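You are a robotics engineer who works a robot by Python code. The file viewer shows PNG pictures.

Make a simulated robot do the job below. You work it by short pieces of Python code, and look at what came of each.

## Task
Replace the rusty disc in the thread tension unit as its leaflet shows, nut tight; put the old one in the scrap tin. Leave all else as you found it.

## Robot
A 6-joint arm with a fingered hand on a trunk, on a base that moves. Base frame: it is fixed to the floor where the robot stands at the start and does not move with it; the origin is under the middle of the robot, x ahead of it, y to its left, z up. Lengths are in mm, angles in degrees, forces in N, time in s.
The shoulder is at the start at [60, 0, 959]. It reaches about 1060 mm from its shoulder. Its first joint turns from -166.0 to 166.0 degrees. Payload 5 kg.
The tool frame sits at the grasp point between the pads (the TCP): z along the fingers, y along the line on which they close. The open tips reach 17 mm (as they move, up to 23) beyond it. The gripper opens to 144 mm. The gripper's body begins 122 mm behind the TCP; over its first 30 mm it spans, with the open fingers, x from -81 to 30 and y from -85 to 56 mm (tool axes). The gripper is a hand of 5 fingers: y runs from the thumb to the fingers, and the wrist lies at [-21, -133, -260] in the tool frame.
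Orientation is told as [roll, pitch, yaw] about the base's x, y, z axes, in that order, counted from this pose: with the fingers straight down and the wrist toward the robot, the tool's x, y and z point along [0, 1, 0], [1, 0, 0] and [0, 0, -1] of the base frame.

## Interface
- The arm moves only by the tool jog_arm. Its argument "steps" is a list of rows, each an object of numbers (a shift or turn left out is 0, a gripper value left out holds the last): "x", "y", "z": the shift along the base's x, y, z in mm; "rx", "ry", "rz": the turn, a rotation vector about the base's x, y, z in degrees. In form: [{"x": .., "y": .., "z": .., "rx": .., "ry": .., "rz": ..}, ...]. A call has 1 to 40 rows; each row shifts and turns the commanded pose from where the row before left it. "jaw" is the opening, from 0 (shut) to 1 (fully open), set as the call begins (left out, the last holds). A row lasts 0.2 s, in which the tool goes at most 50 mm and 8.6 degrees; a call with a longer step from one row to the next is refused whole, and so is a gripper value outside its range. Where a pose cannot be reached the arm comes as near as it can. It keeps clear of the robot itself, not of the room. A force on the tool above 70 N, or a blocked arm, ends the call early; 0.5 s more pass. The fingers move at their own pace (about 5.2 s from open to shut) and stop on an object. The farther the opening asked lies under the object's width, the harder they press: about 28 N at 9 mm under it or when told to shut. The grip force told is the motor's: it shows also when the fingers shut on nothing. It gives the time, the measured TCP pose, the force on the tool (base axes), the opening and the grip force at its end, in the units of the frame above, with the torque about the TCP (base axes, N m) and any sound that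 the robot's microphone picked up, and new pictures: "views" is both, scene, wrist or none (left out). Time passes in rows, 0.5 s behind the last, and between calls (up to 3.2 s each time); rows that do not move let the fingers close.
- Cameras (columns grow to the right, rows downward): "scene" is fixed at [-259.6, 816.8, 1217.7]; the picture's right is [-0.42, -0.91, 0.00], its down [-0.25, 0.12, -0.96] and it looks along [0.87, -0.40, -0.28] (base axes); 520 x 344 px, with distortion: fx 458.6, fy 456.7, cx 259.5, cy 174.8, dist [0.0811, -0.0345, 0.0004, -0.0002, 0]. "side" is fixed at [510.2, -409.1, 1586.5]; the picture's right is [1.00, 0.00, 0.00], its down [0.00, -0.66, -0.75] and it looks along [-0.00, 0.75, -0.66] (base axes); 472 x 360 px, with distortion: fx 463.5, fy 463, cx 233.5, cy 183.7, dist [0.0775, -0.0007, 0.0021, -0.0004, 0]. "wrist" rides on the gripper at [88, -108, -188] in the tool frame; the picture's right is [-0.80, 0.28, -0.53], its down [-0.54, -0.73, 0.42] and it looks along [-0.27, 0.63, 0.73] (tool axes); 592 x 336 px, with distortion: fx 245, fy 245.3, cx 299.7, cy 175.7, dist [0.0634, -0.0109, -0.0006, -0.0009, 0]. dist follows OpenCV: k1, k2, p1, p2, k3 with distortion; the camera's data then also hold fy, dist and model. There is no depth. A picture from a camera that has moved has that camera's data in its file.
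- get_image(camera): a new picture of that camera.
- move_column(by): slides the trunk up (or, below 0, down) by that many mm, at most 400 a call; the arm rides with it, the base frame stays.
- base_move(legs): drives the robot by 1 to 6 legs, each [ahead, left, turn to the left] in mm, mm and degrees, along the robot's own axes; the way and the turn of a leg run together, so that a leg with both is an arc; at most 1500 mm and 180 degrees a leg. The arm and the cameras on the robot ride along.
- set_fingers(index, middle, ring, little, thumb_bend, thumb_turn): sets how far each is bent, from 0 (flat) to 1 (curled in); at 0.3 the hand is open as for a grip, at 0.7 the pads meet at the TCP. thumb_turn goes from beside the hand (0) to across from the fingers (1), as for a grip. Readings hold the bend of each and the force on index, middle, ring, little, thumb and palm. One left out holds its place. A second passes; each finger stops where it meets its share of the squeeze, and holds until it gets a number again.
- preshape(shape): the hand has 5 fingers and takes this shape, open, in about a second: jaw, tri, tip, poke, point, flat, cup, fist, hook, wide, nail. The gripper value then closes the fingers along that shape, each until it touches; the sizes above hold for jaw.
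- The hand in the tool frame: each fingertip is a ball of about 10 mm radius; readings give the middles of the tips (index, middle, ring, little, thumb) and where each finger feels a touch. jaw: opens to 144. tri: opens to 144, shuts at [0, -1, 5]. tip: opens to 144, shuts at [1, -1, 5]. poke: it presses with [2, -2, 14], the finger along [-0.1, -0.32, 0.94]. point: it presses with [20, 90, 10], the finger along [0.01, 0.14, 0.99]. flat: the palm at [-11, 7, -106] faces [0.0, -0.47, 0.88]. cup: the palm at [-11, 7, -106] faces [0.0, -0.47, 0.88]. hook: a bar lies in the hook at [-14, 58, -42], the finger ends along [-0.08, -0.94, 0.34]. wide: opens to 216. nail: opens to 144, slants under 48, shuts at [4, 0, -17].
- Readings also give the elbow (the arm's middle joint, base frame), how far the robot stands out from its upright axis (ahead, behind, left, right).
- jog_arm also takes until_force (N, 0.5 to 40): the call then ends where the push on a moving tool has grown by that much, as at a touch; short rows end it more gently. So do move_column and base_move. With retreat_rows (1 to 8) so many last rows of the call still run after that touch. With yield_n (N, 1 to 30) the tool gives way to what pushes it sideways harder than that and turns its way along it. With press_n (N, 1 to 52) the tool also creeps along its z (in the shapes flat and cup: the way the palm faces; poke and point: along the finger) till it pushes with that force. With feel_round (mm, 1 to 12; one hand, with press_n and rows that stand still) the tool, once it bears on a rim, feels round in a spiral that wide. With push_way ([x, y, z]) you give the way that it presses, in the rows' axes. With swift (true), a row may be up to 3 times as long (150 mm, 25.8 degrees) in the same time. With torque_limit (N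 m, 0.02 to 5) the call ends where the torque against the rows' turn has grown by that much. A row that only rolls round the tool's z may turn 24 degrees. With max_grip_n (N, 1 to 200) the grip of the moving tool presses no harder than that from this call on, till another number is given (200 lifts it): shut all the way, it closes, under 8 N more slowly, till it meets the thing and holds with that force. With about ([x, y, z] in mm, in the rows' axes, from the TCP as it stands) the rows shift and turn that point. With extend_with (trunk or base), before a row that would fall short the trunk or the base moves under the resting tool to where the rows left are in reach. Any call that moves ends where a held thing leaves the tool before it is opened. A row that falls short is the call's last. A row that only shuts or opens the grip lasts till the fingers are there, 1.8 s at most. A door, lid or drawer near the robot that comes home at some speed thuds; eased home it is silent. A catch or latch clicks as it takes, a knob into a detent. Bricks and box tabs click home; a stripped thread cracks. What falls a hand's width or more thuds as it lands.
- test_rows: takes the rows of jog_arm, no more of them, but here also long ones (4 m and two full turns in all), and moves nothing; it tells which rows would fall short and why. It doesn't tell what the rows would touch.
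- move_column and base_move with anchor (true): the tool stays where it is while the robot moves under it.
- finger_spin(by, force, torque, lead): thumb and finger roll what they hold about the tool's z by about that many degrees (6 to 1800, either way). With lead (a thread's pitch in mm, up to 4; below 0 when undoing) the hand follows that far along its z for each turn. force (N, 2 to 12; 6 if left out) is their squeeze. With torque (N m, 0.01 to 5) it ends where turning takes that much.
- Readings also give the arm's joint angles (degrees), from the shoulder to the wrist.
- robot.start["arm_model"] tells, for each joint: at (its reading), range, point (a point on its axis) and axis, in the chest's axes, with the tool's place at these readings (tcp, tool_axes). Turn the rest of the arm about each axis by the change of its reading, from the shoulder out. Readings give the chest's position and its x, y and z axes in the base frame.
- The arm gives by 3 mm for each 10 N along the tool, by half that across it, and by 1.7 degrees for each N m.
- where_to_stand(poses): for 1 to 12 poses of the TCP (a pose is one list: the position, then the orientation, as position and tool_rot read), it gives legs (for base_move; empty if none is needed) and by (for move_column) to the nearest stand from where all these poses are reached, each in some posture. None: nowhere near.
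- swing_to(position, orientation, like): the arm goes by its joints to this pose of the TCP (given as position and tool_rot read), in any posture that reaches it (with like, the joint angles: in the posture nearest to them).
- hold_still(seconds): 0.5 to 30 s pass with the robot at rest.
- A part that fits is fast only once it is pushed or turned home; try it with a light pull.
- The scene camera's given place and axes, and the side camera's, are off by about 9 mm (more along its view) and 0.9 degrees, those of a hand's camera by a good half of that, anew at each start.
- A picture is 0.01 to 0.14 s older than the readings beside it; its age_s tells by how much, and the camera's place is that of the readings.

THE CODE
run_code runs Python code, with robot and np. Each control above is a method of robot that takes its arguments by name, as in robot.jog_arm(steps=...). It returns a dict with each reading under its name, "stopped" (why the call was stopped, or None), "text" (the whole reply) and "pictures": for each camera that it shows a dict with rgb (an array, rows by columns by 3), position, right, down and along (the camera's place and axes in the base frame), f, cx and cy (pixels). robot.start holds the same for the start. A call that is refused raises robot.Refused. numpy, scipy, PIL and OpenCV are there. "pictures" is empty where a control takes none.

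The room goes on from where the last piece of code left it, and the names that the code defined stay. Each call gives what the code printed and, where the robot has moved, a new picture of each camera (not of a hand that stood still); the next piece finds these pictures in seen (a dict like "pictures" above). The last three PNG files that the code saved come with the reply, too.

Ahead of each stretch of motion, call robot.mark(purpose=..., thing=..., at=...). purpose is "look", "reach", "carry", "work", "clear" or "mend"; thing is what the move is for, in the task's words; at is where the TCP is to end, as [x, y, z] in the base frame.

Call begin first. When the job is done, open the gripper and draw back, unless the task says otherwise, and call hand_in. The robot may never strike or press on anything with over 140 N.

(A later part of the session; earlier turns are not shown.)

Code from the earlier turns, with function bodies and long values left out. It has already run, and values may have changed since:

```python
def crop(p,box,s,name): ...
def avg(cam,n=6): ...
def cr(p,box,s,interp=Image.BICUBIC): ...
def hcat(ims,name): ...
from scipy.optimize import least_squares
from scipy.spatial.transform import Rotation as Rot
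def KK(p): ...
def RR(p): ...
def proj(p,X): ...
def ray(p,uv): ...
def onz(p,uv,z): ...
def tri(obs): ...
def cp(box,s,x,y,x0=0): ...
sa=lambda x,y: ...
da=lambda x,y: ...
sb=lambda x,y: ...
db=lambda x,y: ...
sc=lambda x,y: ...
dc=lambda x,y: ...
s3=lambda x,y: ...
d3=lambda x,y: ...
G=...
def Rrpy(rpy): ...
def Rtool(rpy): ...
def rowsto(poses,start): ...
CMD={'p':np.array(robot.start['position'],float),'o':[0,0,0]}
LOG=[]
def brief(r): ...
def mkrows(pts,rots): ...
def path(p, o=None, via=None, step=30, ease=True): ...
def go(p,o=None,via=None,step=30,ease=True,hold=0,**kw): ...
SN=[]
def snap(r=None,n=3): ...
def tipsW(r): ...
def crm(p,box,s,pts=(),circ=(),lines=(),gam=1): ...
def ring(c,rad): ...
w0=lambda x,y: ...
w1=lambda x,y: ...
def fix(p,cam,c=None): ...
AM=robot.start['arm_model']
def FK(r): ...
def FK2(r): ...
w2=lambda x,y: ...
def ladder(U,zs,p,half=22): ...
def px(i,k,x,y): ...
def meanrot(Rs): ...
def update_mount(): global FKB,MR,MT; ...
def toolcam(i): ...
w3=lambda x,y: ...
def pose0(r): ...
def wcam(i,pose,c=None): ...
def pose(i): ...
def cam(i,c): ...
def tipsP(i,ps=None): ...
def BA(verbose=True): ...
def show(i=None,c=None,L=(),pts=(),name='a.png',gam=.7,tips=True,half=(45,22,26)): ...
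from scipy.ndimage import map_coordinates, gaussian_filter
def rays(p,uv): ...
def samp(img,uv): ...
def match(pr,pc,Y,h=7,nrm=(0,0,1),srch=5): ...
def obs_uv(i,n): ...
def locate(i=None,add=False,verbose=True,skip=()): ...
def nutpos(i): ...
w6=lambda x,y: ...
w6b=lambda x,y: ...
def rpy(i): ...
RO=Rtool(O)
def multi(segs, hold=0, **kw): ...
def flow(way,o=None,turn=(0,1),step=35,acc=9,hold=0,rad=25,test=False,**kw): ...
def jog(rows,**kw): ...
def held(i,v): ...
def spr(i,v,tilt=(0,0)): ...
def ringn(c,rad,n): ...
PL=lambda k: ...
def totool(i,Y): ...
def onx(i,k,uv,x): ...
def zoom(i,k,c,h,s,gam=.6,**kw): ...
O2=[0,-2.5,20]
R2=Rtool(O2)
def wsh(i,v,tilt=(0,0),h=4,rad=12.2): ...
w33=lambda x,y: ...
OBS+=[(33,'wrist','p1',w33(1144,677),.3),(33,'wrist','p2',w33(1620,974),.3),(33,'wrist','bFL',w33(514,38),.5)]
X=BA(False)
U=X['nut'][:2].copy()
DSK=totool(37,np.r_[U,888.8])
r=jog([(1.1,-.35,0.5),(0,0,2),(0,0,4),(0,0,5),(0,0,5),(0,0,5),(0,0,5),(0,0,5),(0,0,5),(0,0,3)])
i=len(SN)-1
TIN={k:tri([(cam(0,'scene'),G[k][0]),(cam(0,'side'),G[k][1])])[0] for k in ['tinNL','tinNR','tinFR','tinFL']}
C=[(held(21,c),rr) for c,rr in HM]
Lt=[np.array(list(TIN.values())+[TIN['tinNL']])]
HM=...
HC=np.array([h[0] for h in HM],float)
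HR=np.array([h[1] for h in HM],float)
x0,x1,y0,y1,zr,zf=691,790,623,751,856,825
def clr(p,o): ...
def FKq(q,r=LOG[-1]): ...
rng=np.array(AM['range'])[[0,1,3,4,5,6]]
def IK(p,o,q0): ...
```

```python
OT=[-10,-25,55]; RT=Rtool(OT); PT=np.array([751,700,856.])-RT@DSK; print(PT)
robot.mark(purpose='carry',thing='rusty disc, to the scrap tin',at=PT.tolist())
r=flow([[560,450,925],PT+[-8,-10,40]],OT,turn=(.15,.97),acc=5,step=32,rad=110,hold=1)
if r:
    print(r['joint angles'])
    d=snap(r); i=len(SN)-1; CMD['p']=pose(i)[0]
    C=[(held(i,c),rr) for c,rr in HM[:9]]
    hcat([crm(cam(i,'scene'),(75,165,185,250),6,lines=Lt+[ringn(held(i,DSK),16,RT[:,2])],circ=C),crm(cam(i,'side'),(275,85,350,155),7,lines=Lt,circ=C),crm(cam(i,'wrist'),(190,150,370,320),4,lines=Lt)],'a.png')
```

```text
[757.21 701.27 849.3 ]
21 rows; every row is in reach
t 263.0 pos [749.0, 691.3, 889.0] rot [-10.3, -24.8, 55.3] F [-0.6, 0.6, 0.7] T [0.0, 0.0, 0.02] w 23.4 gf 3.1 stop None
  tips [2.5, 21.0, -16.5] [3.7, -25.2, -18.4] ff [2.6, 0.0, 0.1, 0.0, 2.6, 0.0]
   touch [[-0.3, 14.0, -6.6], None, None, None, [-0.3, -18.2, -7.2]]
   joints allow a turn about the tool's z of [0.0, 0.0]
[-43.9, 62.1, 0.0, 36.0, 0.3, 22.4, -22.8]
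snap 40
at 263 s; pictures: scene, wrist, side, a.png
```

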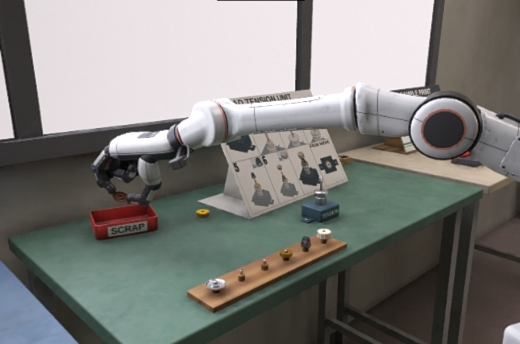

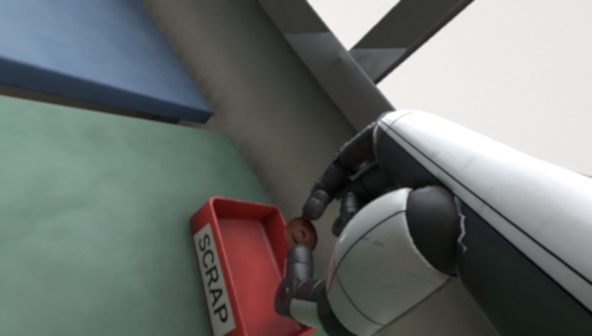

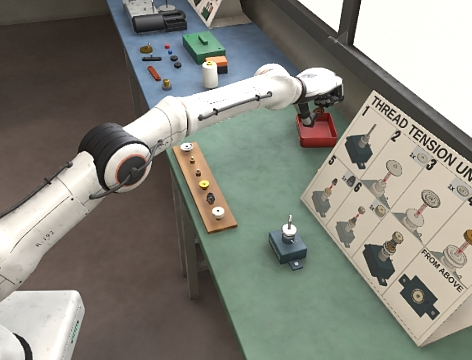

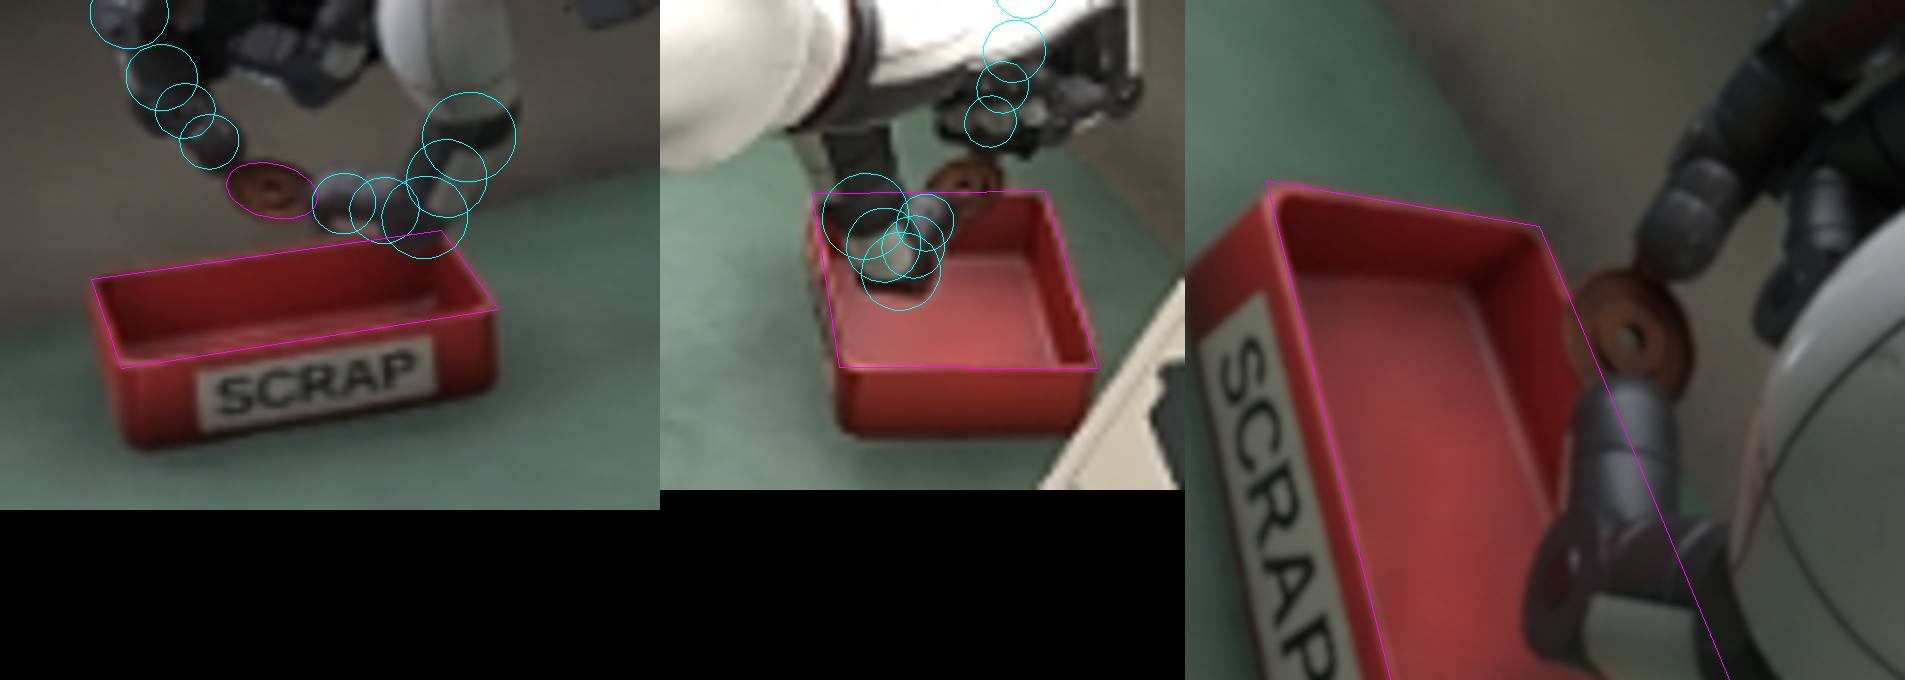

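```python
r=go(PT+[0,0,1],via=[PT+[0,0,30]],step=12)
robot.mark(purpose='clear',thing='rusty disc in the scrap tin',at=(PT+[0,0,55]).tolist())
r=jog([(0,0,0)],jaw=0.235)
d=snap(r); i=len(SN)-1
hcat([crm(cam(i,'scene'),(75,165,185,250),6,lines=Lt),crm(cam(i,'side'),(275,85,350,155),7,lines=Lt),crm(cam(i,'wrist'),(190,150,370,320),4,lines=Lt)],'a.png')
# the new disc's rim from the close views
def rimpts(j,c,rad=16):
    p=cam(j,'wrist'); I=p['rgb'].astype(float); sat=I[...,2]-0*I[...,0]; out=[]
    for th in np.linspace(0,2*np.pi,48,endpoint=False):
        rr=np.linspace(rad-1.2,rad+3.5,48); uv=proj(p,c+np.c_[rr*np.cos(th),rr*np.sin(th),0*rr])
        if uv.min()<1: continue
        v=map_coordinates(sat,[uv[:,1],uv[:,0]],order=1); k=np.argmax(v[:25]); h=(v[k]+v[-1])/2; m=k+np.argmax(v[k:]<h)
        if v[k]-v[-1]>40: out.append(uv[m])
    return np.array(out)
c0=np.r_[X['new'][:2],845.]; RP={j:rimpts(j,c0) for j in (1,13,33,34,35)}
def f(x):
    o=[]
    for j,uv in RP.items():
        p=cam(j,'wrist'); dd=rays(p,uv); Q=p['position']+dd*((x[2]-p['position'][2])/dd[:,2])[:,None]; o.append(np.linalg.norm(Q[:,:2]-x[:2],axis=1)-x[3])
    return np.concatenate(o)
s=least_squares(f,np.r_[c0,16],loss='soft_l1',f_scale=.3); print(s.x,np.std(s.fun),'peg0',2*X['p1']-X['p2'],X['new'])
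Ln=[ring(s.x[:3],16)]
hcat([zoom(33,'wrist',c0,38,8,gam=1,lines=Ln),zoom(0,'scene',c0,15,20,gam=1,lines=Ln),zoom(0,'side',c0,12,25,gam=1,lines=Ln)],'b.png')
```

```text
t 264.4 pos [759.7, 700.4, 852.7] rot [-10.3, -24.9, 55.3] F [0.1, 0.1, 0.0] T [-0.02, -0.02, 0.03] w 23.4 gf 2.9 stop None
  tips [2.5, 21.0, -16.5] [3.7, -25.2, -18.4] ff [2.5, 0.0, 0.0, 0.0, 2.5, 0.1]
   touch [[0.5, 14.3, -7.0], None, None, None, [0.2, -18.1, -7.3]]
   joints allow a turn about the tool's z of [0.0, -10.0]
t 266.6 pos [758.0, 701.8, 851.1] rot [-10.3, -24.8, 55.3] F [0.0, 0.6, -0.2] T [0.01, -0.02, -0.02] w 32.9 gf 0.0 stop None
  tips [2.7, 26.9, -14.6] [2.6, -27.7, -18.4] ff [0.0, 0.0, 0.0, 0.0, 0.0, 0.0]
   mean force [-0.1, -0.07, -0.03]
   joints allow a turn about the tool's z of [0.0, 0.0]
snap 41
[381.84 599.46 842.9   17.5 ] 0.2898681886028423 peg0 [381.34 598.91 848.4 ] [380.89 598.71 845.68]
33 wrist (np.int64(72), np.int64(90), np.int64(148), np.int64(166)) 8
0 scene (np.int64(200), np.int64(268), np.int64(230), np.int64(298)) 20
0 side (np.int64(174), np.int64(134), np.int64(198), np.int64(158)) 25
at 267 s; pictures: scene, wrist, side, a.png, b.png
```

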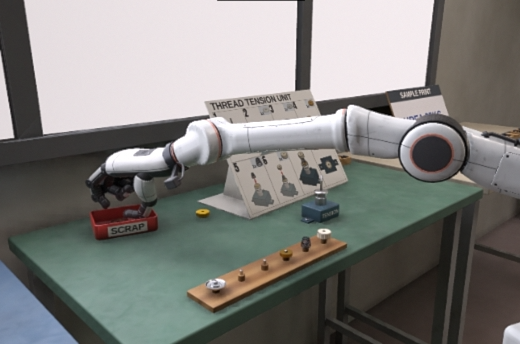

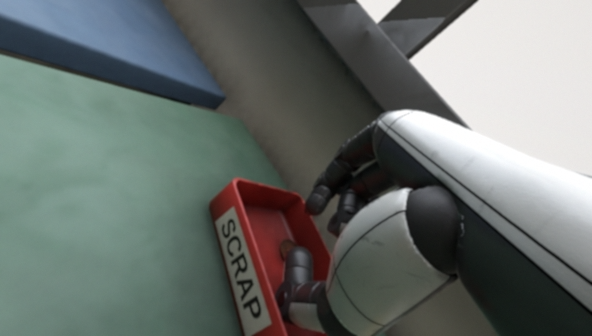

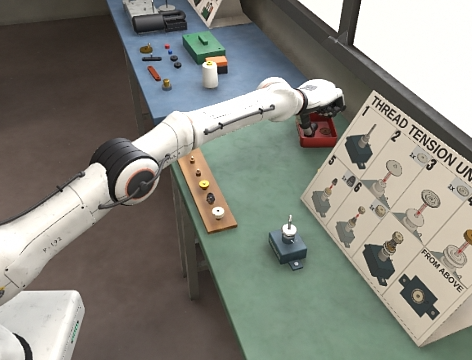

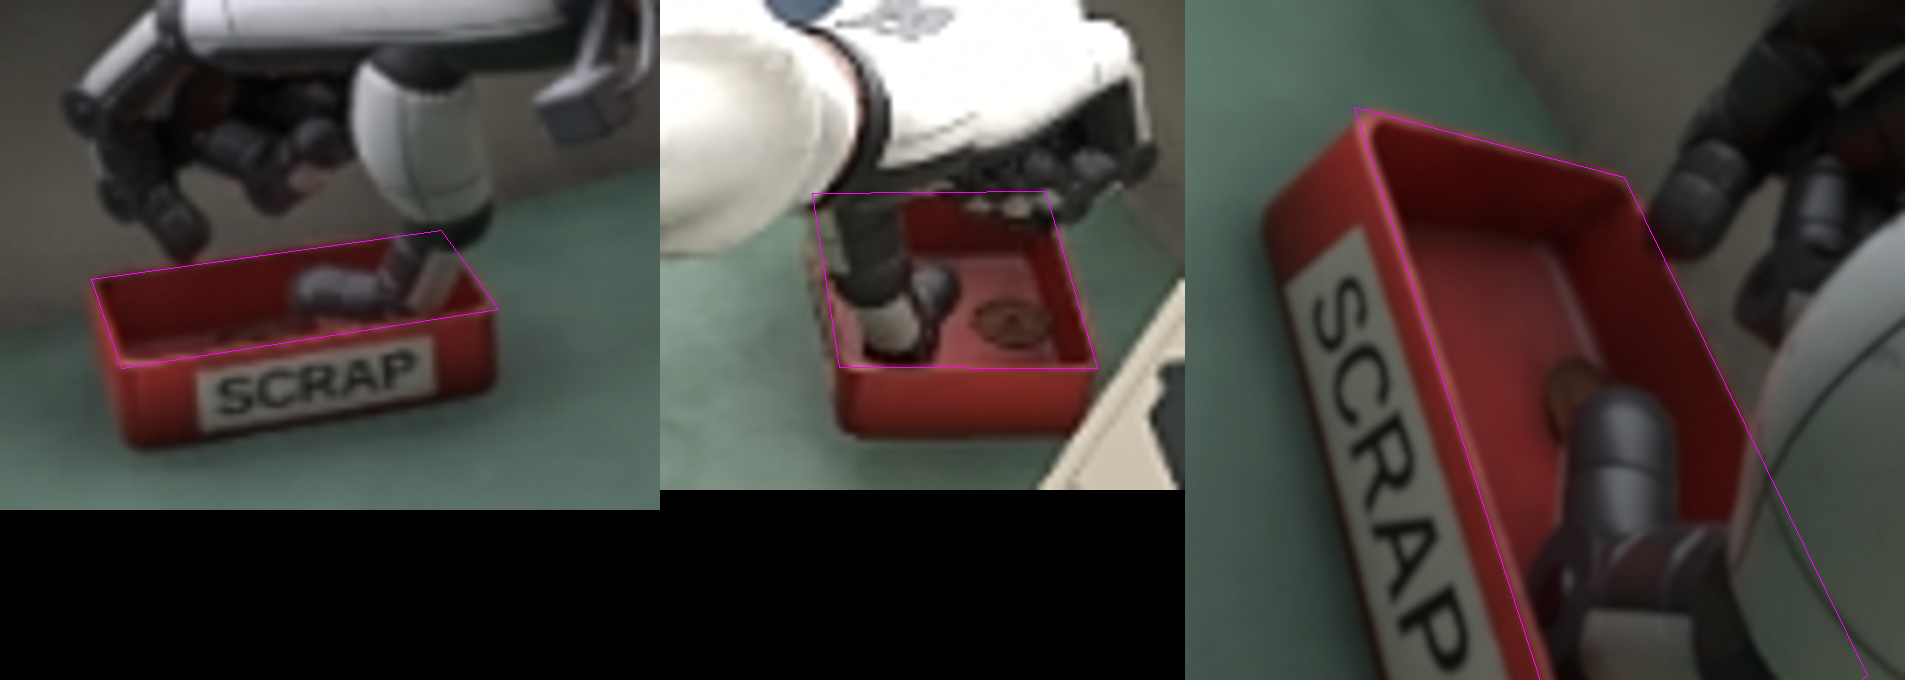

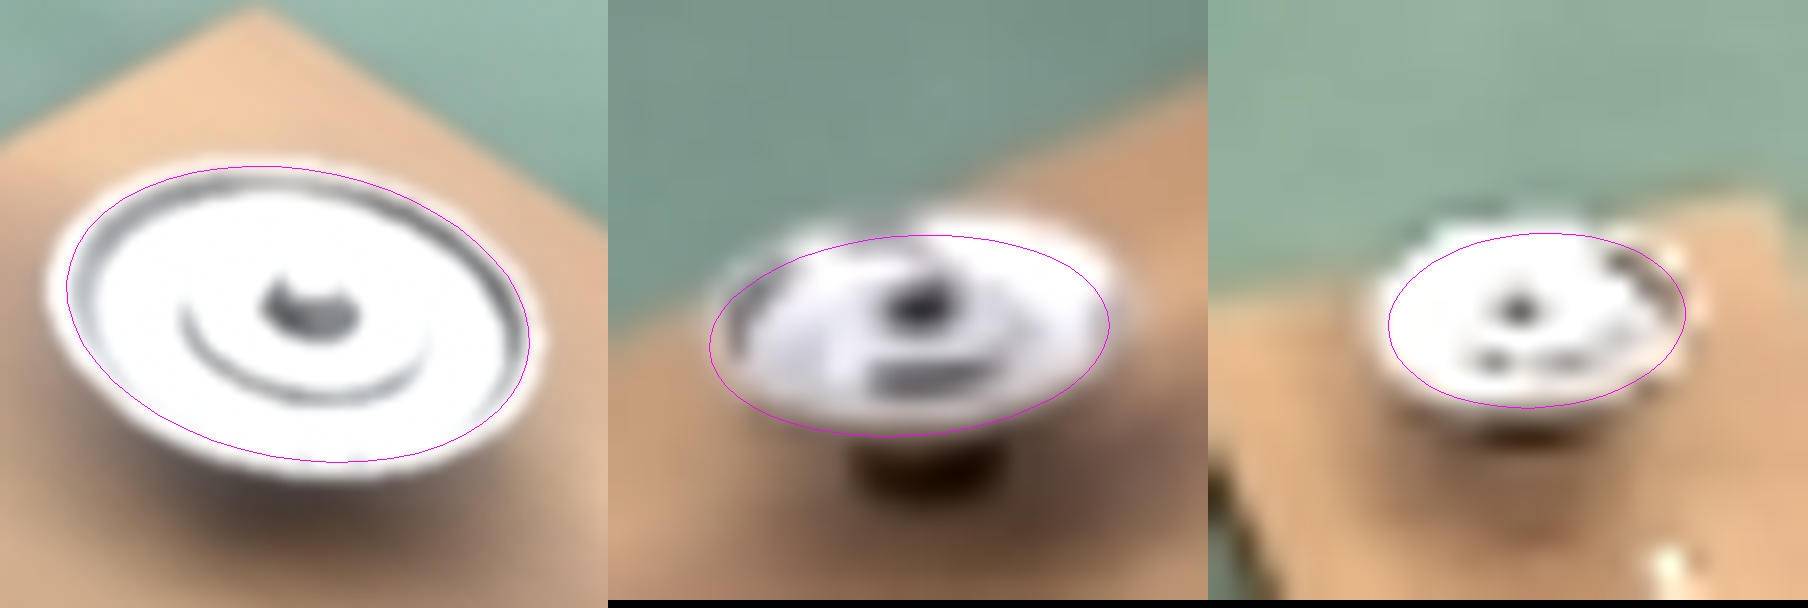

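```python
ND=np.array([381.2,598.8,844.3]); DG=np.array([2.0,-1.3,-9.2])
grip=ND-R2@DG; hov=grip+[0,0,14]
robot.mark(purpose='reach',thing='new disc',at=grip.tolist())
c=CMD['p']=pose(41)[0]
r=flow([c+[-2,-2,62],hov+[10,2,55],hov],O2,turn=(.12,.9),acc=7,hold=1,rad=28,jaw=0.26)
d=snap(r); i=len(SN)-1; locate(skip=('p3','p4','p5','bNR','bFR'))
print(r['joint angles'],totool(i,ND))
show(c=ND,tips=False,half=(38,24,20),L=[ring(ND,16)],gam=1)
crm(cam(i,'wrist'),(200,140,380,320),6,pts=[X['bFL'],X['bNL']]).save('b.png')
```

```text
18 rows; every row is in reach
t 271.3 pos [381.4, 598.6, 848.7] rot [-0.5, -2.5, 20.3] F [-0.1, -0.5, 0.6] T [-0.02, 0.03, 0.0] w 37.2 gf 0.0 stop None
  tips [3.4, 28.5, -16.4] [2.4, -30.3, -17.9] ff [0.0, 0.0, 0.1, 0.0, 0.1, 0.1]
   joints allow a turn about the tool's z of [80.0, -30.0]
snap 42
loc 42 [380.75 598.41 848.49] rpy [-0.42 -2.56 20.34] corr [0. 0. 0. 0. 0. 0.] {} mid [378.14 600.67 865.56]
[-70.0, 24.3, 0.0, 94.1, -58.7, 50.5, 65.2] [0.24 0.37 4.21]
at 271 s; pictures: scene, wrist, side, a.png, b.png
```

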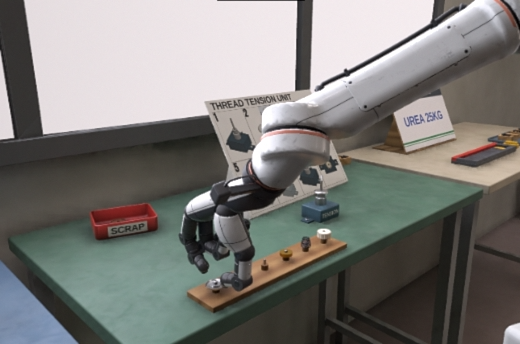

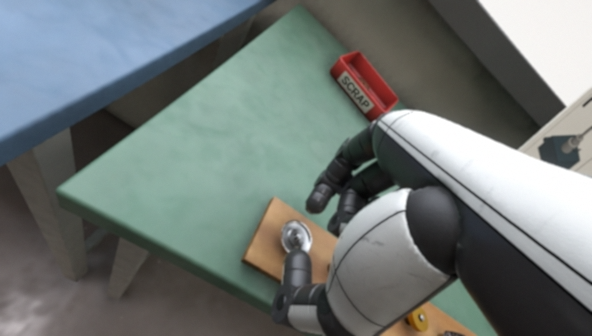

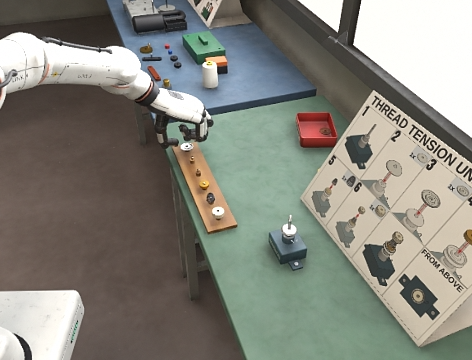

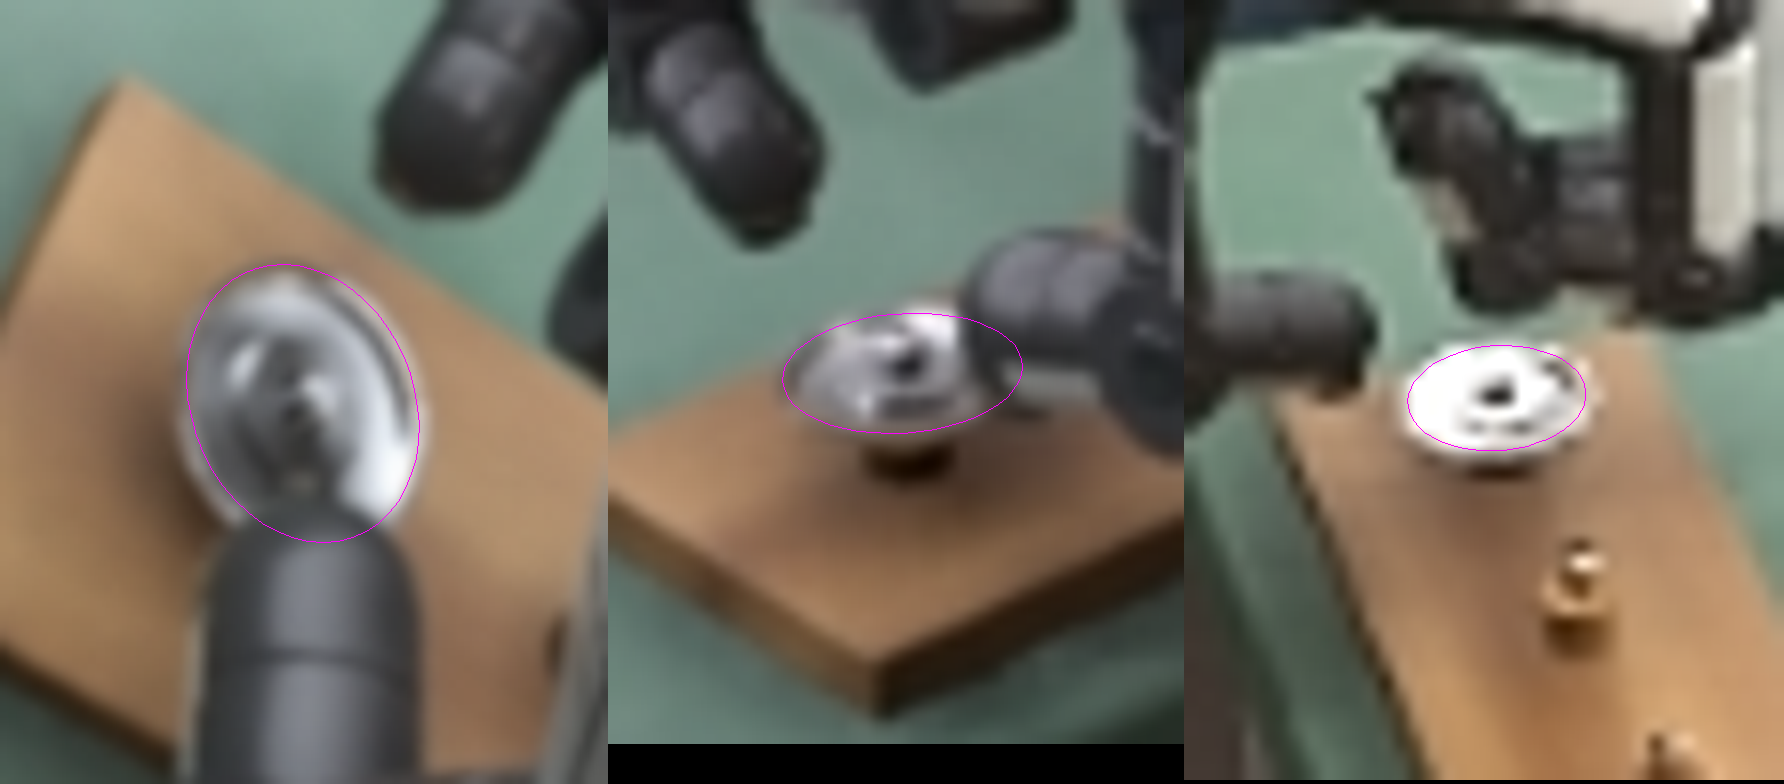

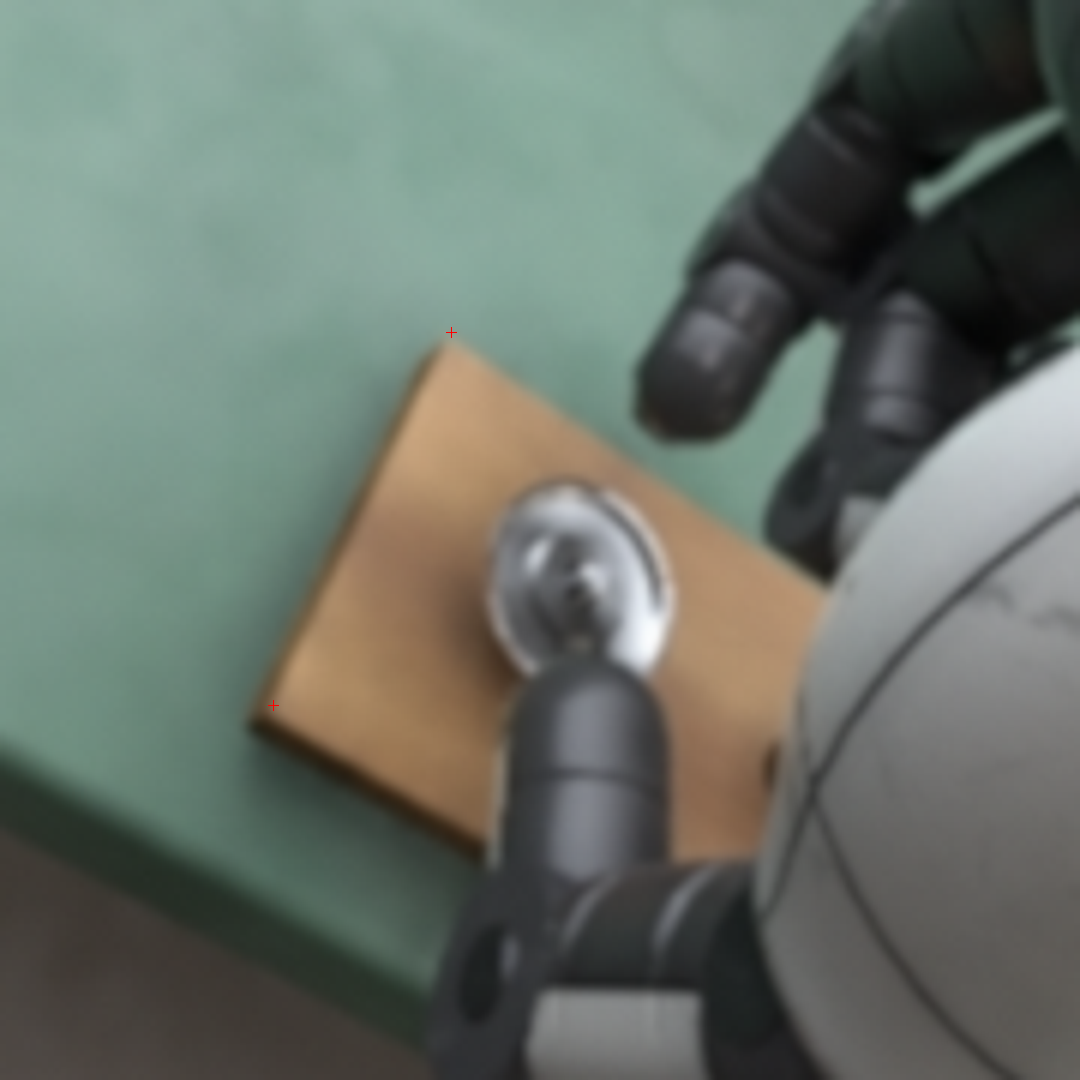

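```python
OBS+=[(42,'wrist','bFL',cp((200,140),6,448,336),.5),(42,'wrist','bNL',cp((200,140),6,267,711),.5)]
r=go(grip+[-.3,.2,0],step=6,hold=1)
d=snap(r); i=len(SN)-1; locate(skip=('p3','p4','p5','bNR','bFR','p1','p2','yel','leafBL','scr'))
e=ND-held(i,DG); print('off',e)
first=tuple(0.8*e) if np.linalg.norm(e)>1.0 else (0,0,0)
r=jog([first]+[(0,0,0)]*4,jaw=0,max_grip_n=6)
print(RO.T@r['mean force'])
d=snap(r); i=len(SN)-1; locate(skip=('p3','p4','p5','bNR','bFR','p1','p2','yel','leafBL','scr'))
print(totool(i,ND))
show(c=ND,tips=False,half=(38,24,20),L=[ring(ND,16)],gam=.9)
```

```text
t 272.4 pos [383.9, 596.8, 834.6] rot [-0.5, -2.5, 20.3] F [-1.2, 0.1, 0.4] T [-0.01, 0.03, 0.03] w 37.2 gf 0.1 stop None
  tips [3.4, 28.5, -16.4] [2.4, -30.3, -17.9] ff [0.0, 0.0, 0.0, 0.0, 0.0, 0.0]
   joints allow a turn about the tool's z of [80.0, -30.0]
snap 43
loc 43 [384.66 597.28 834.91] rpy [-0.44 -2.56 20.25] corr [ 0.75  0.47  0.83  0.03 -0.04 -0.08] {'bFL': [0.3, -0.1], 'bNL': [-0.1, -0.0]} mid [382.05 599.55 851.98]
off [-1.14  0.17  0.27]
t 274.5 pos [383.5, 596.6, 834.9] rot [-0.5, -2.5, 20.3] F [0.3, -0.6, 0.4] T [0.02, -0.03, -0.01] w 23.5 gf 6.0 stop None
  tips [3.8, 21.1, -16.2] [3.3, -25.6, -17.6] ff [5.7, 0.0, 0.1, 0.0, 5.6, 0.0]
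   mean force [0.01, 0.19, 0.29]
   touch [[0.5, 13.9, -6.6], None, None, None, [-2.0, -18.2, -7.1]]
   joints allow a turn about the tool's z of [80.0, -30.0]
[ 0.18  0.07 -0.29]
snap 44
loc 44 [383.15 596.67 835.28] rpy [-0.41 -2.57 20.35] corr [ 0.69 -0.18  0.54  0.01 -0.01 -0.02] {'bFL': [0.1, -0.0], 'bNL': [-0.0, -0.0]} mid [379.06 599.07 852.03]
[ 2.61 -0.68 -9.08]
at 275 s; pictures: scene, wrist, side, a.png
```

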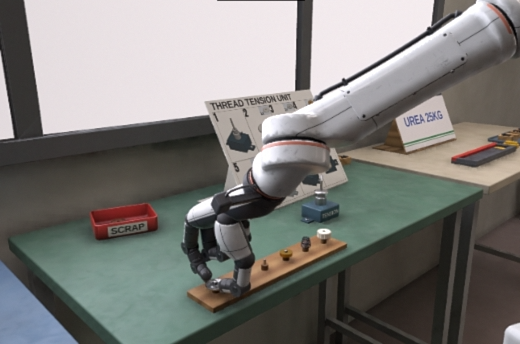

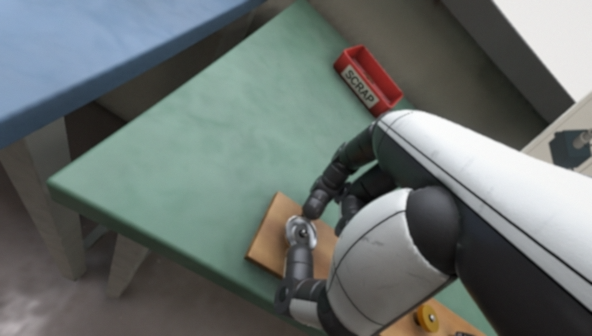

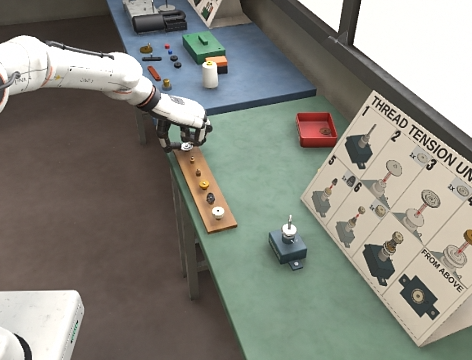

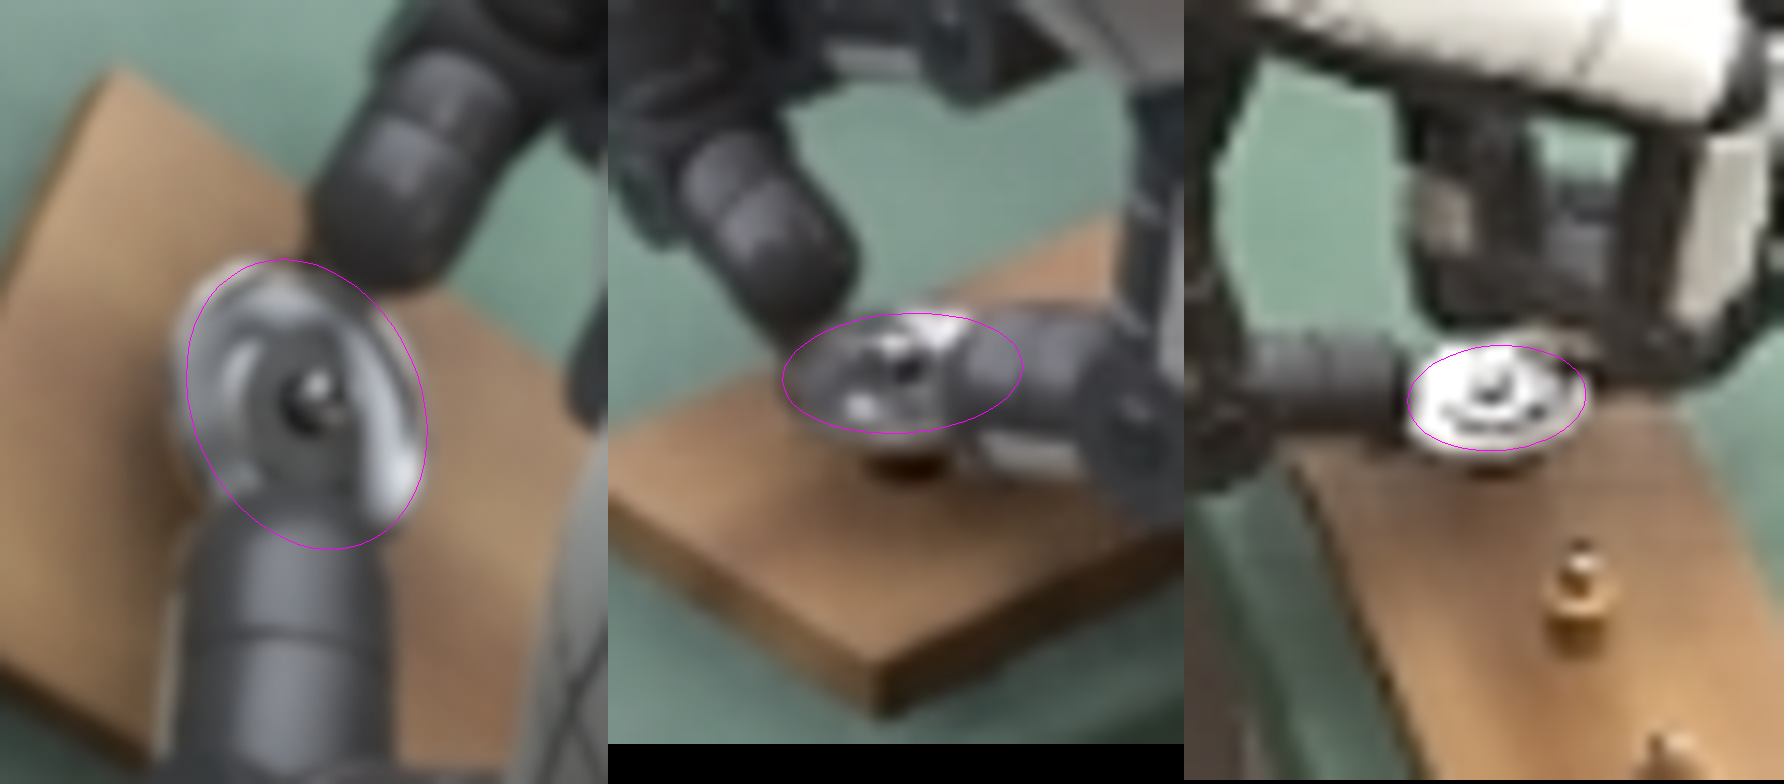

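```python
DSK=np.array([2.8,-1.6,-8.3])
robot.mark(purpose='carry',thing='new disc, onto the stud',at=(np.r_[U,888.8]-R2@DSK).tolist())
r=jog([(0,0,1),(0,0,2),(0,0,4),(0,0,6),(0,0,6),(0,0,4)])
d=snap(r); i=len(SN)-1; locate(skip=('p3','p4','p5','bNR','bFR','p1','p2','yel','leafBL','scr'))
show(c=held(i,DSK),tips=False,half=(38,24,20),L=wsh(i,DSK,(0,0),rad=16.3)[:1],gam=.9)
show(c=held(i,DSK),tips=False,half=(38,24,20),L=wsh(i,DSK,(10,0),rad=16.3)[:1],gam=.9,name='b.png')
```

```text
t 276.0 pos [382.8, 597.0, 857.9] rot [-0.4, -2.5, 20.3] F [0.2, -0.4, -0.3] T [-0.01, 0.03, 0.02] w 23.1 gf 5.8 stop None
  tips [3.8, 21.1, -16.2] [3.3, -25.6, -17.6] ff [5.6, 0.0, 0.0, 0.0, 5.5, 0.1]
   touch [[-1.7, 14.5, -7.0], None, None, None, [-2.6, -17.1, -6.4]]
   joints allow a turn about the tool's z of [80.0, -30.0]
snap 45
loc 45 [383.07 596.66 857.77] rpy [-0.36 -2.57 20.26] corr [ 0.96 -0.08  0.28  0.01 -0.01 -0.07] {'bFL': [0.1, 0.1], 'bNL': [-0.0, -0.1]} mid [378.98 599.05 874.52]
at 276 s; pictures: scene, wrist, side, a.png, b.png
```

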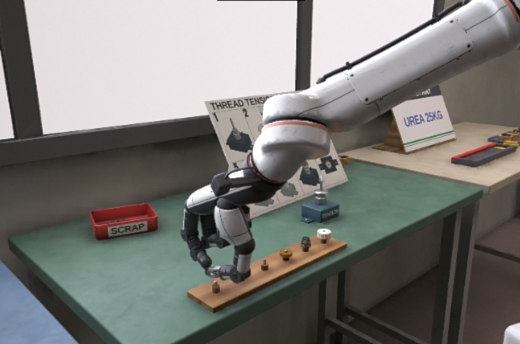

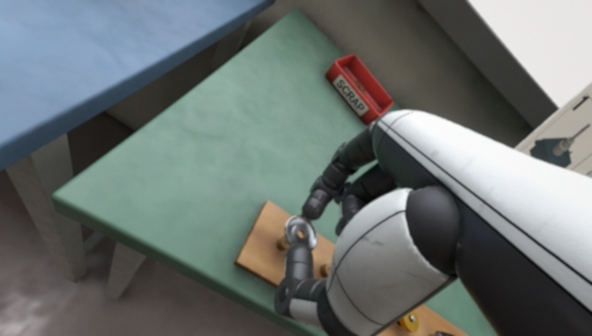

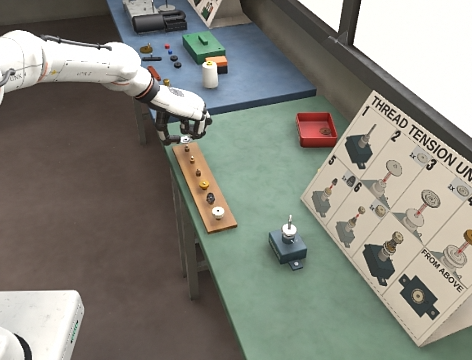

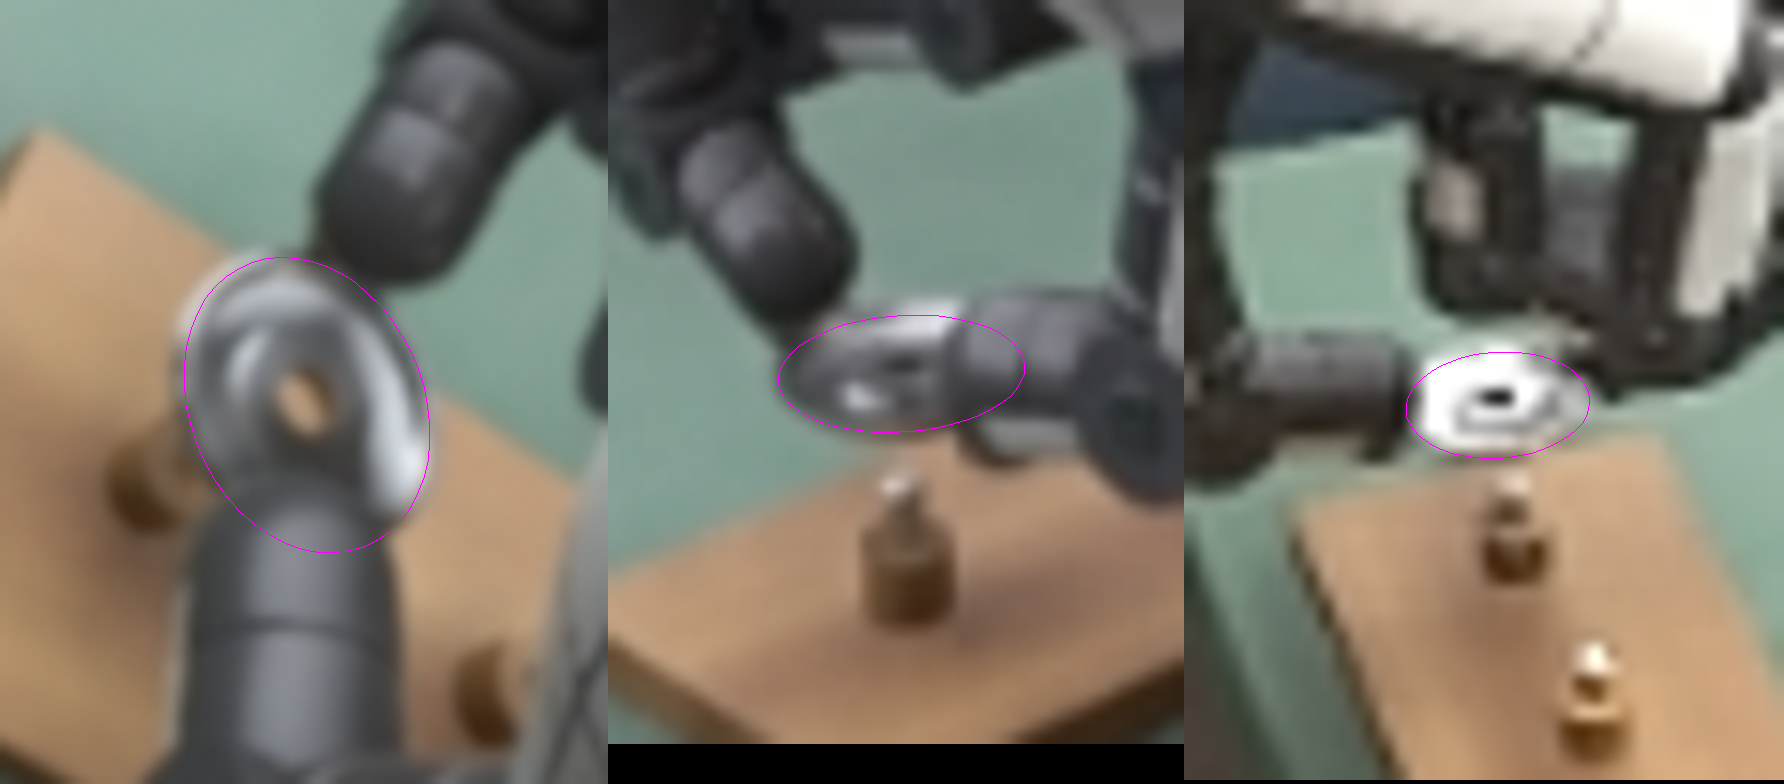

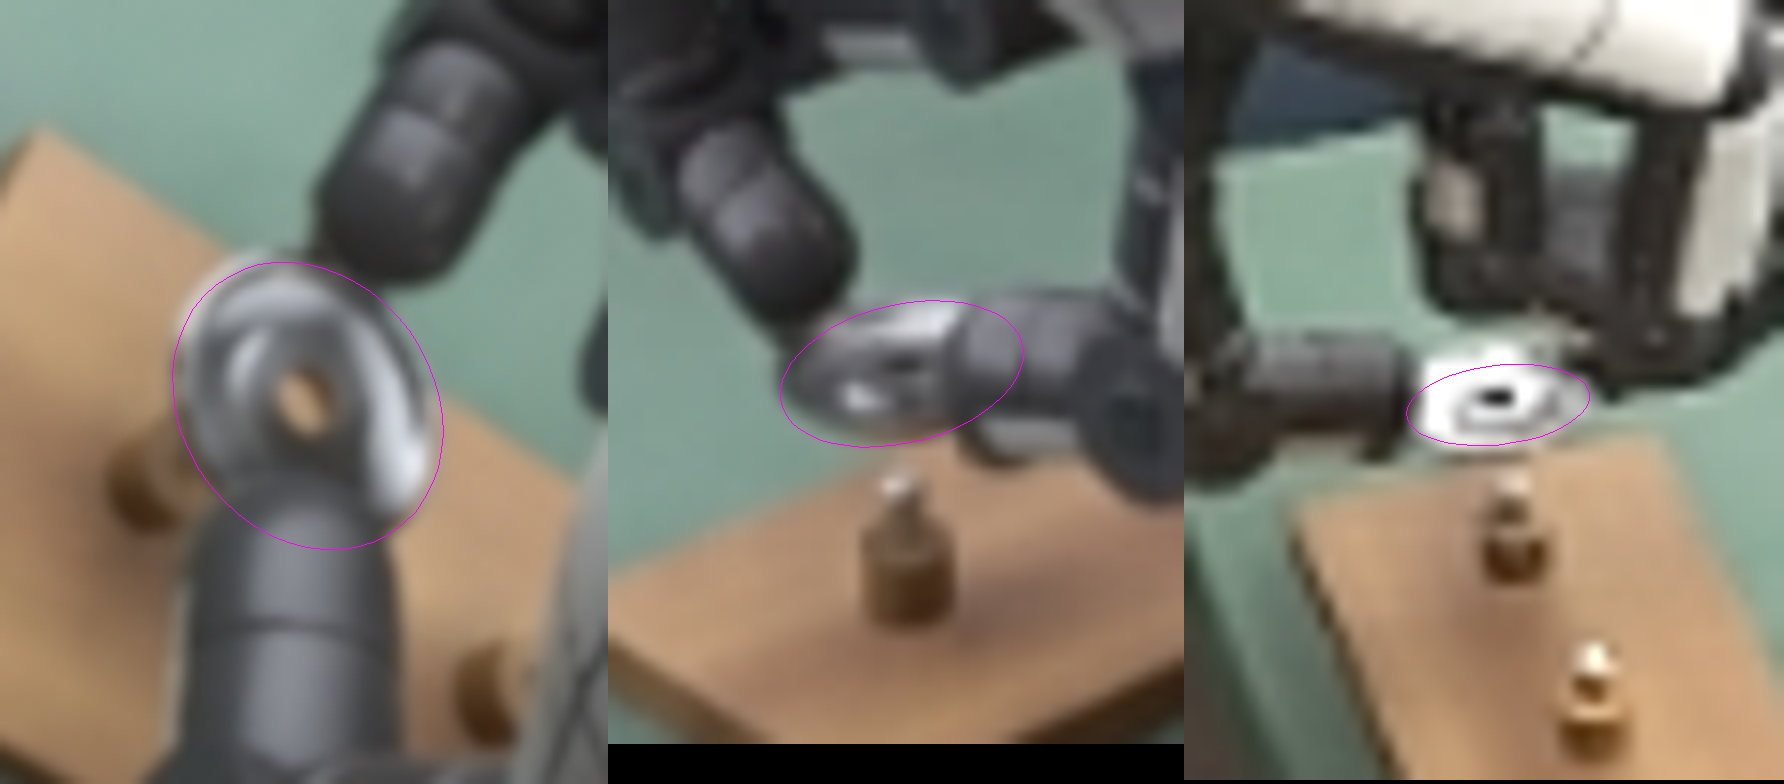

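```python
DSK=np.array([3.5,-1.6,-8.6])
hov=np.r_[U,937]-R2@DSK
c=CMD['p']
r=flow([c+[25,-28,50],hov+[-20,28,32],hov],O2,acc=5,step=30,hold=1,rad=50)
d=snap(r); i=len(SN)-1; locate(skip=('p3','p4','p5'))
print(held(i,DSK)-np.r_[U,923.5])
ST=[ring(np.r_[U,923],2)]
show(c=held(i,DSK)-[0,0,8],half=(33,18,18),L=wsh(i,DSK,rad=16.3)[:1]+wsh(i,DSK,rad=3.4)[:1]+ST,tips=False,gam=.9)
show(c=held(i,DSK)-[0,0,8],half=(33,18,18),tips=False,gam=.9,name='b.png')
hcat([crm(toolcam(j),(275,205,325,260),11,gam=.7) for j in (37,39,i)],'c.png')
```

```text
20 rows; every row is in reach
t 280.5 pos [627.8, 250.8, 930.3] rot [-0.2, -2.4, 20.0] F [0.4, -0.3, 0.0] T [-0.02, 0.0, -0.02] w 23.1 gf 5.9 stop None
  tips [3.8, 21.1, -16.2] [3.3, -25.6, -17.6] ff [5.8, 0.0, 0.0, 0.1, 5.7, 0.0]
   touch [[-1.6, 13.7, -6.9], None, None, None, [-2.6, -18.2, -7.1]]
   joints allow a turn about the tool's z of [0.0, 0.0]
snap 46
loc 46 [628.3  250.25 929.08] rpy [-0.29 -2.45 19.98] corr [ 0.63  0.32 -1.01 -0.07  0.   -0.02] {'bFR': [0.0, -0.2], 'yel': [-0.2, -0.0], 'leafBL': [0.1, 0.1], 'scr': [-0.1, 0.2]} mid [624.27 252.65 945.85]
[ 2.51 -0.12 14.09]
at 280 s; pictures: scene, wrist, side, a.png, b.png, c.png
```

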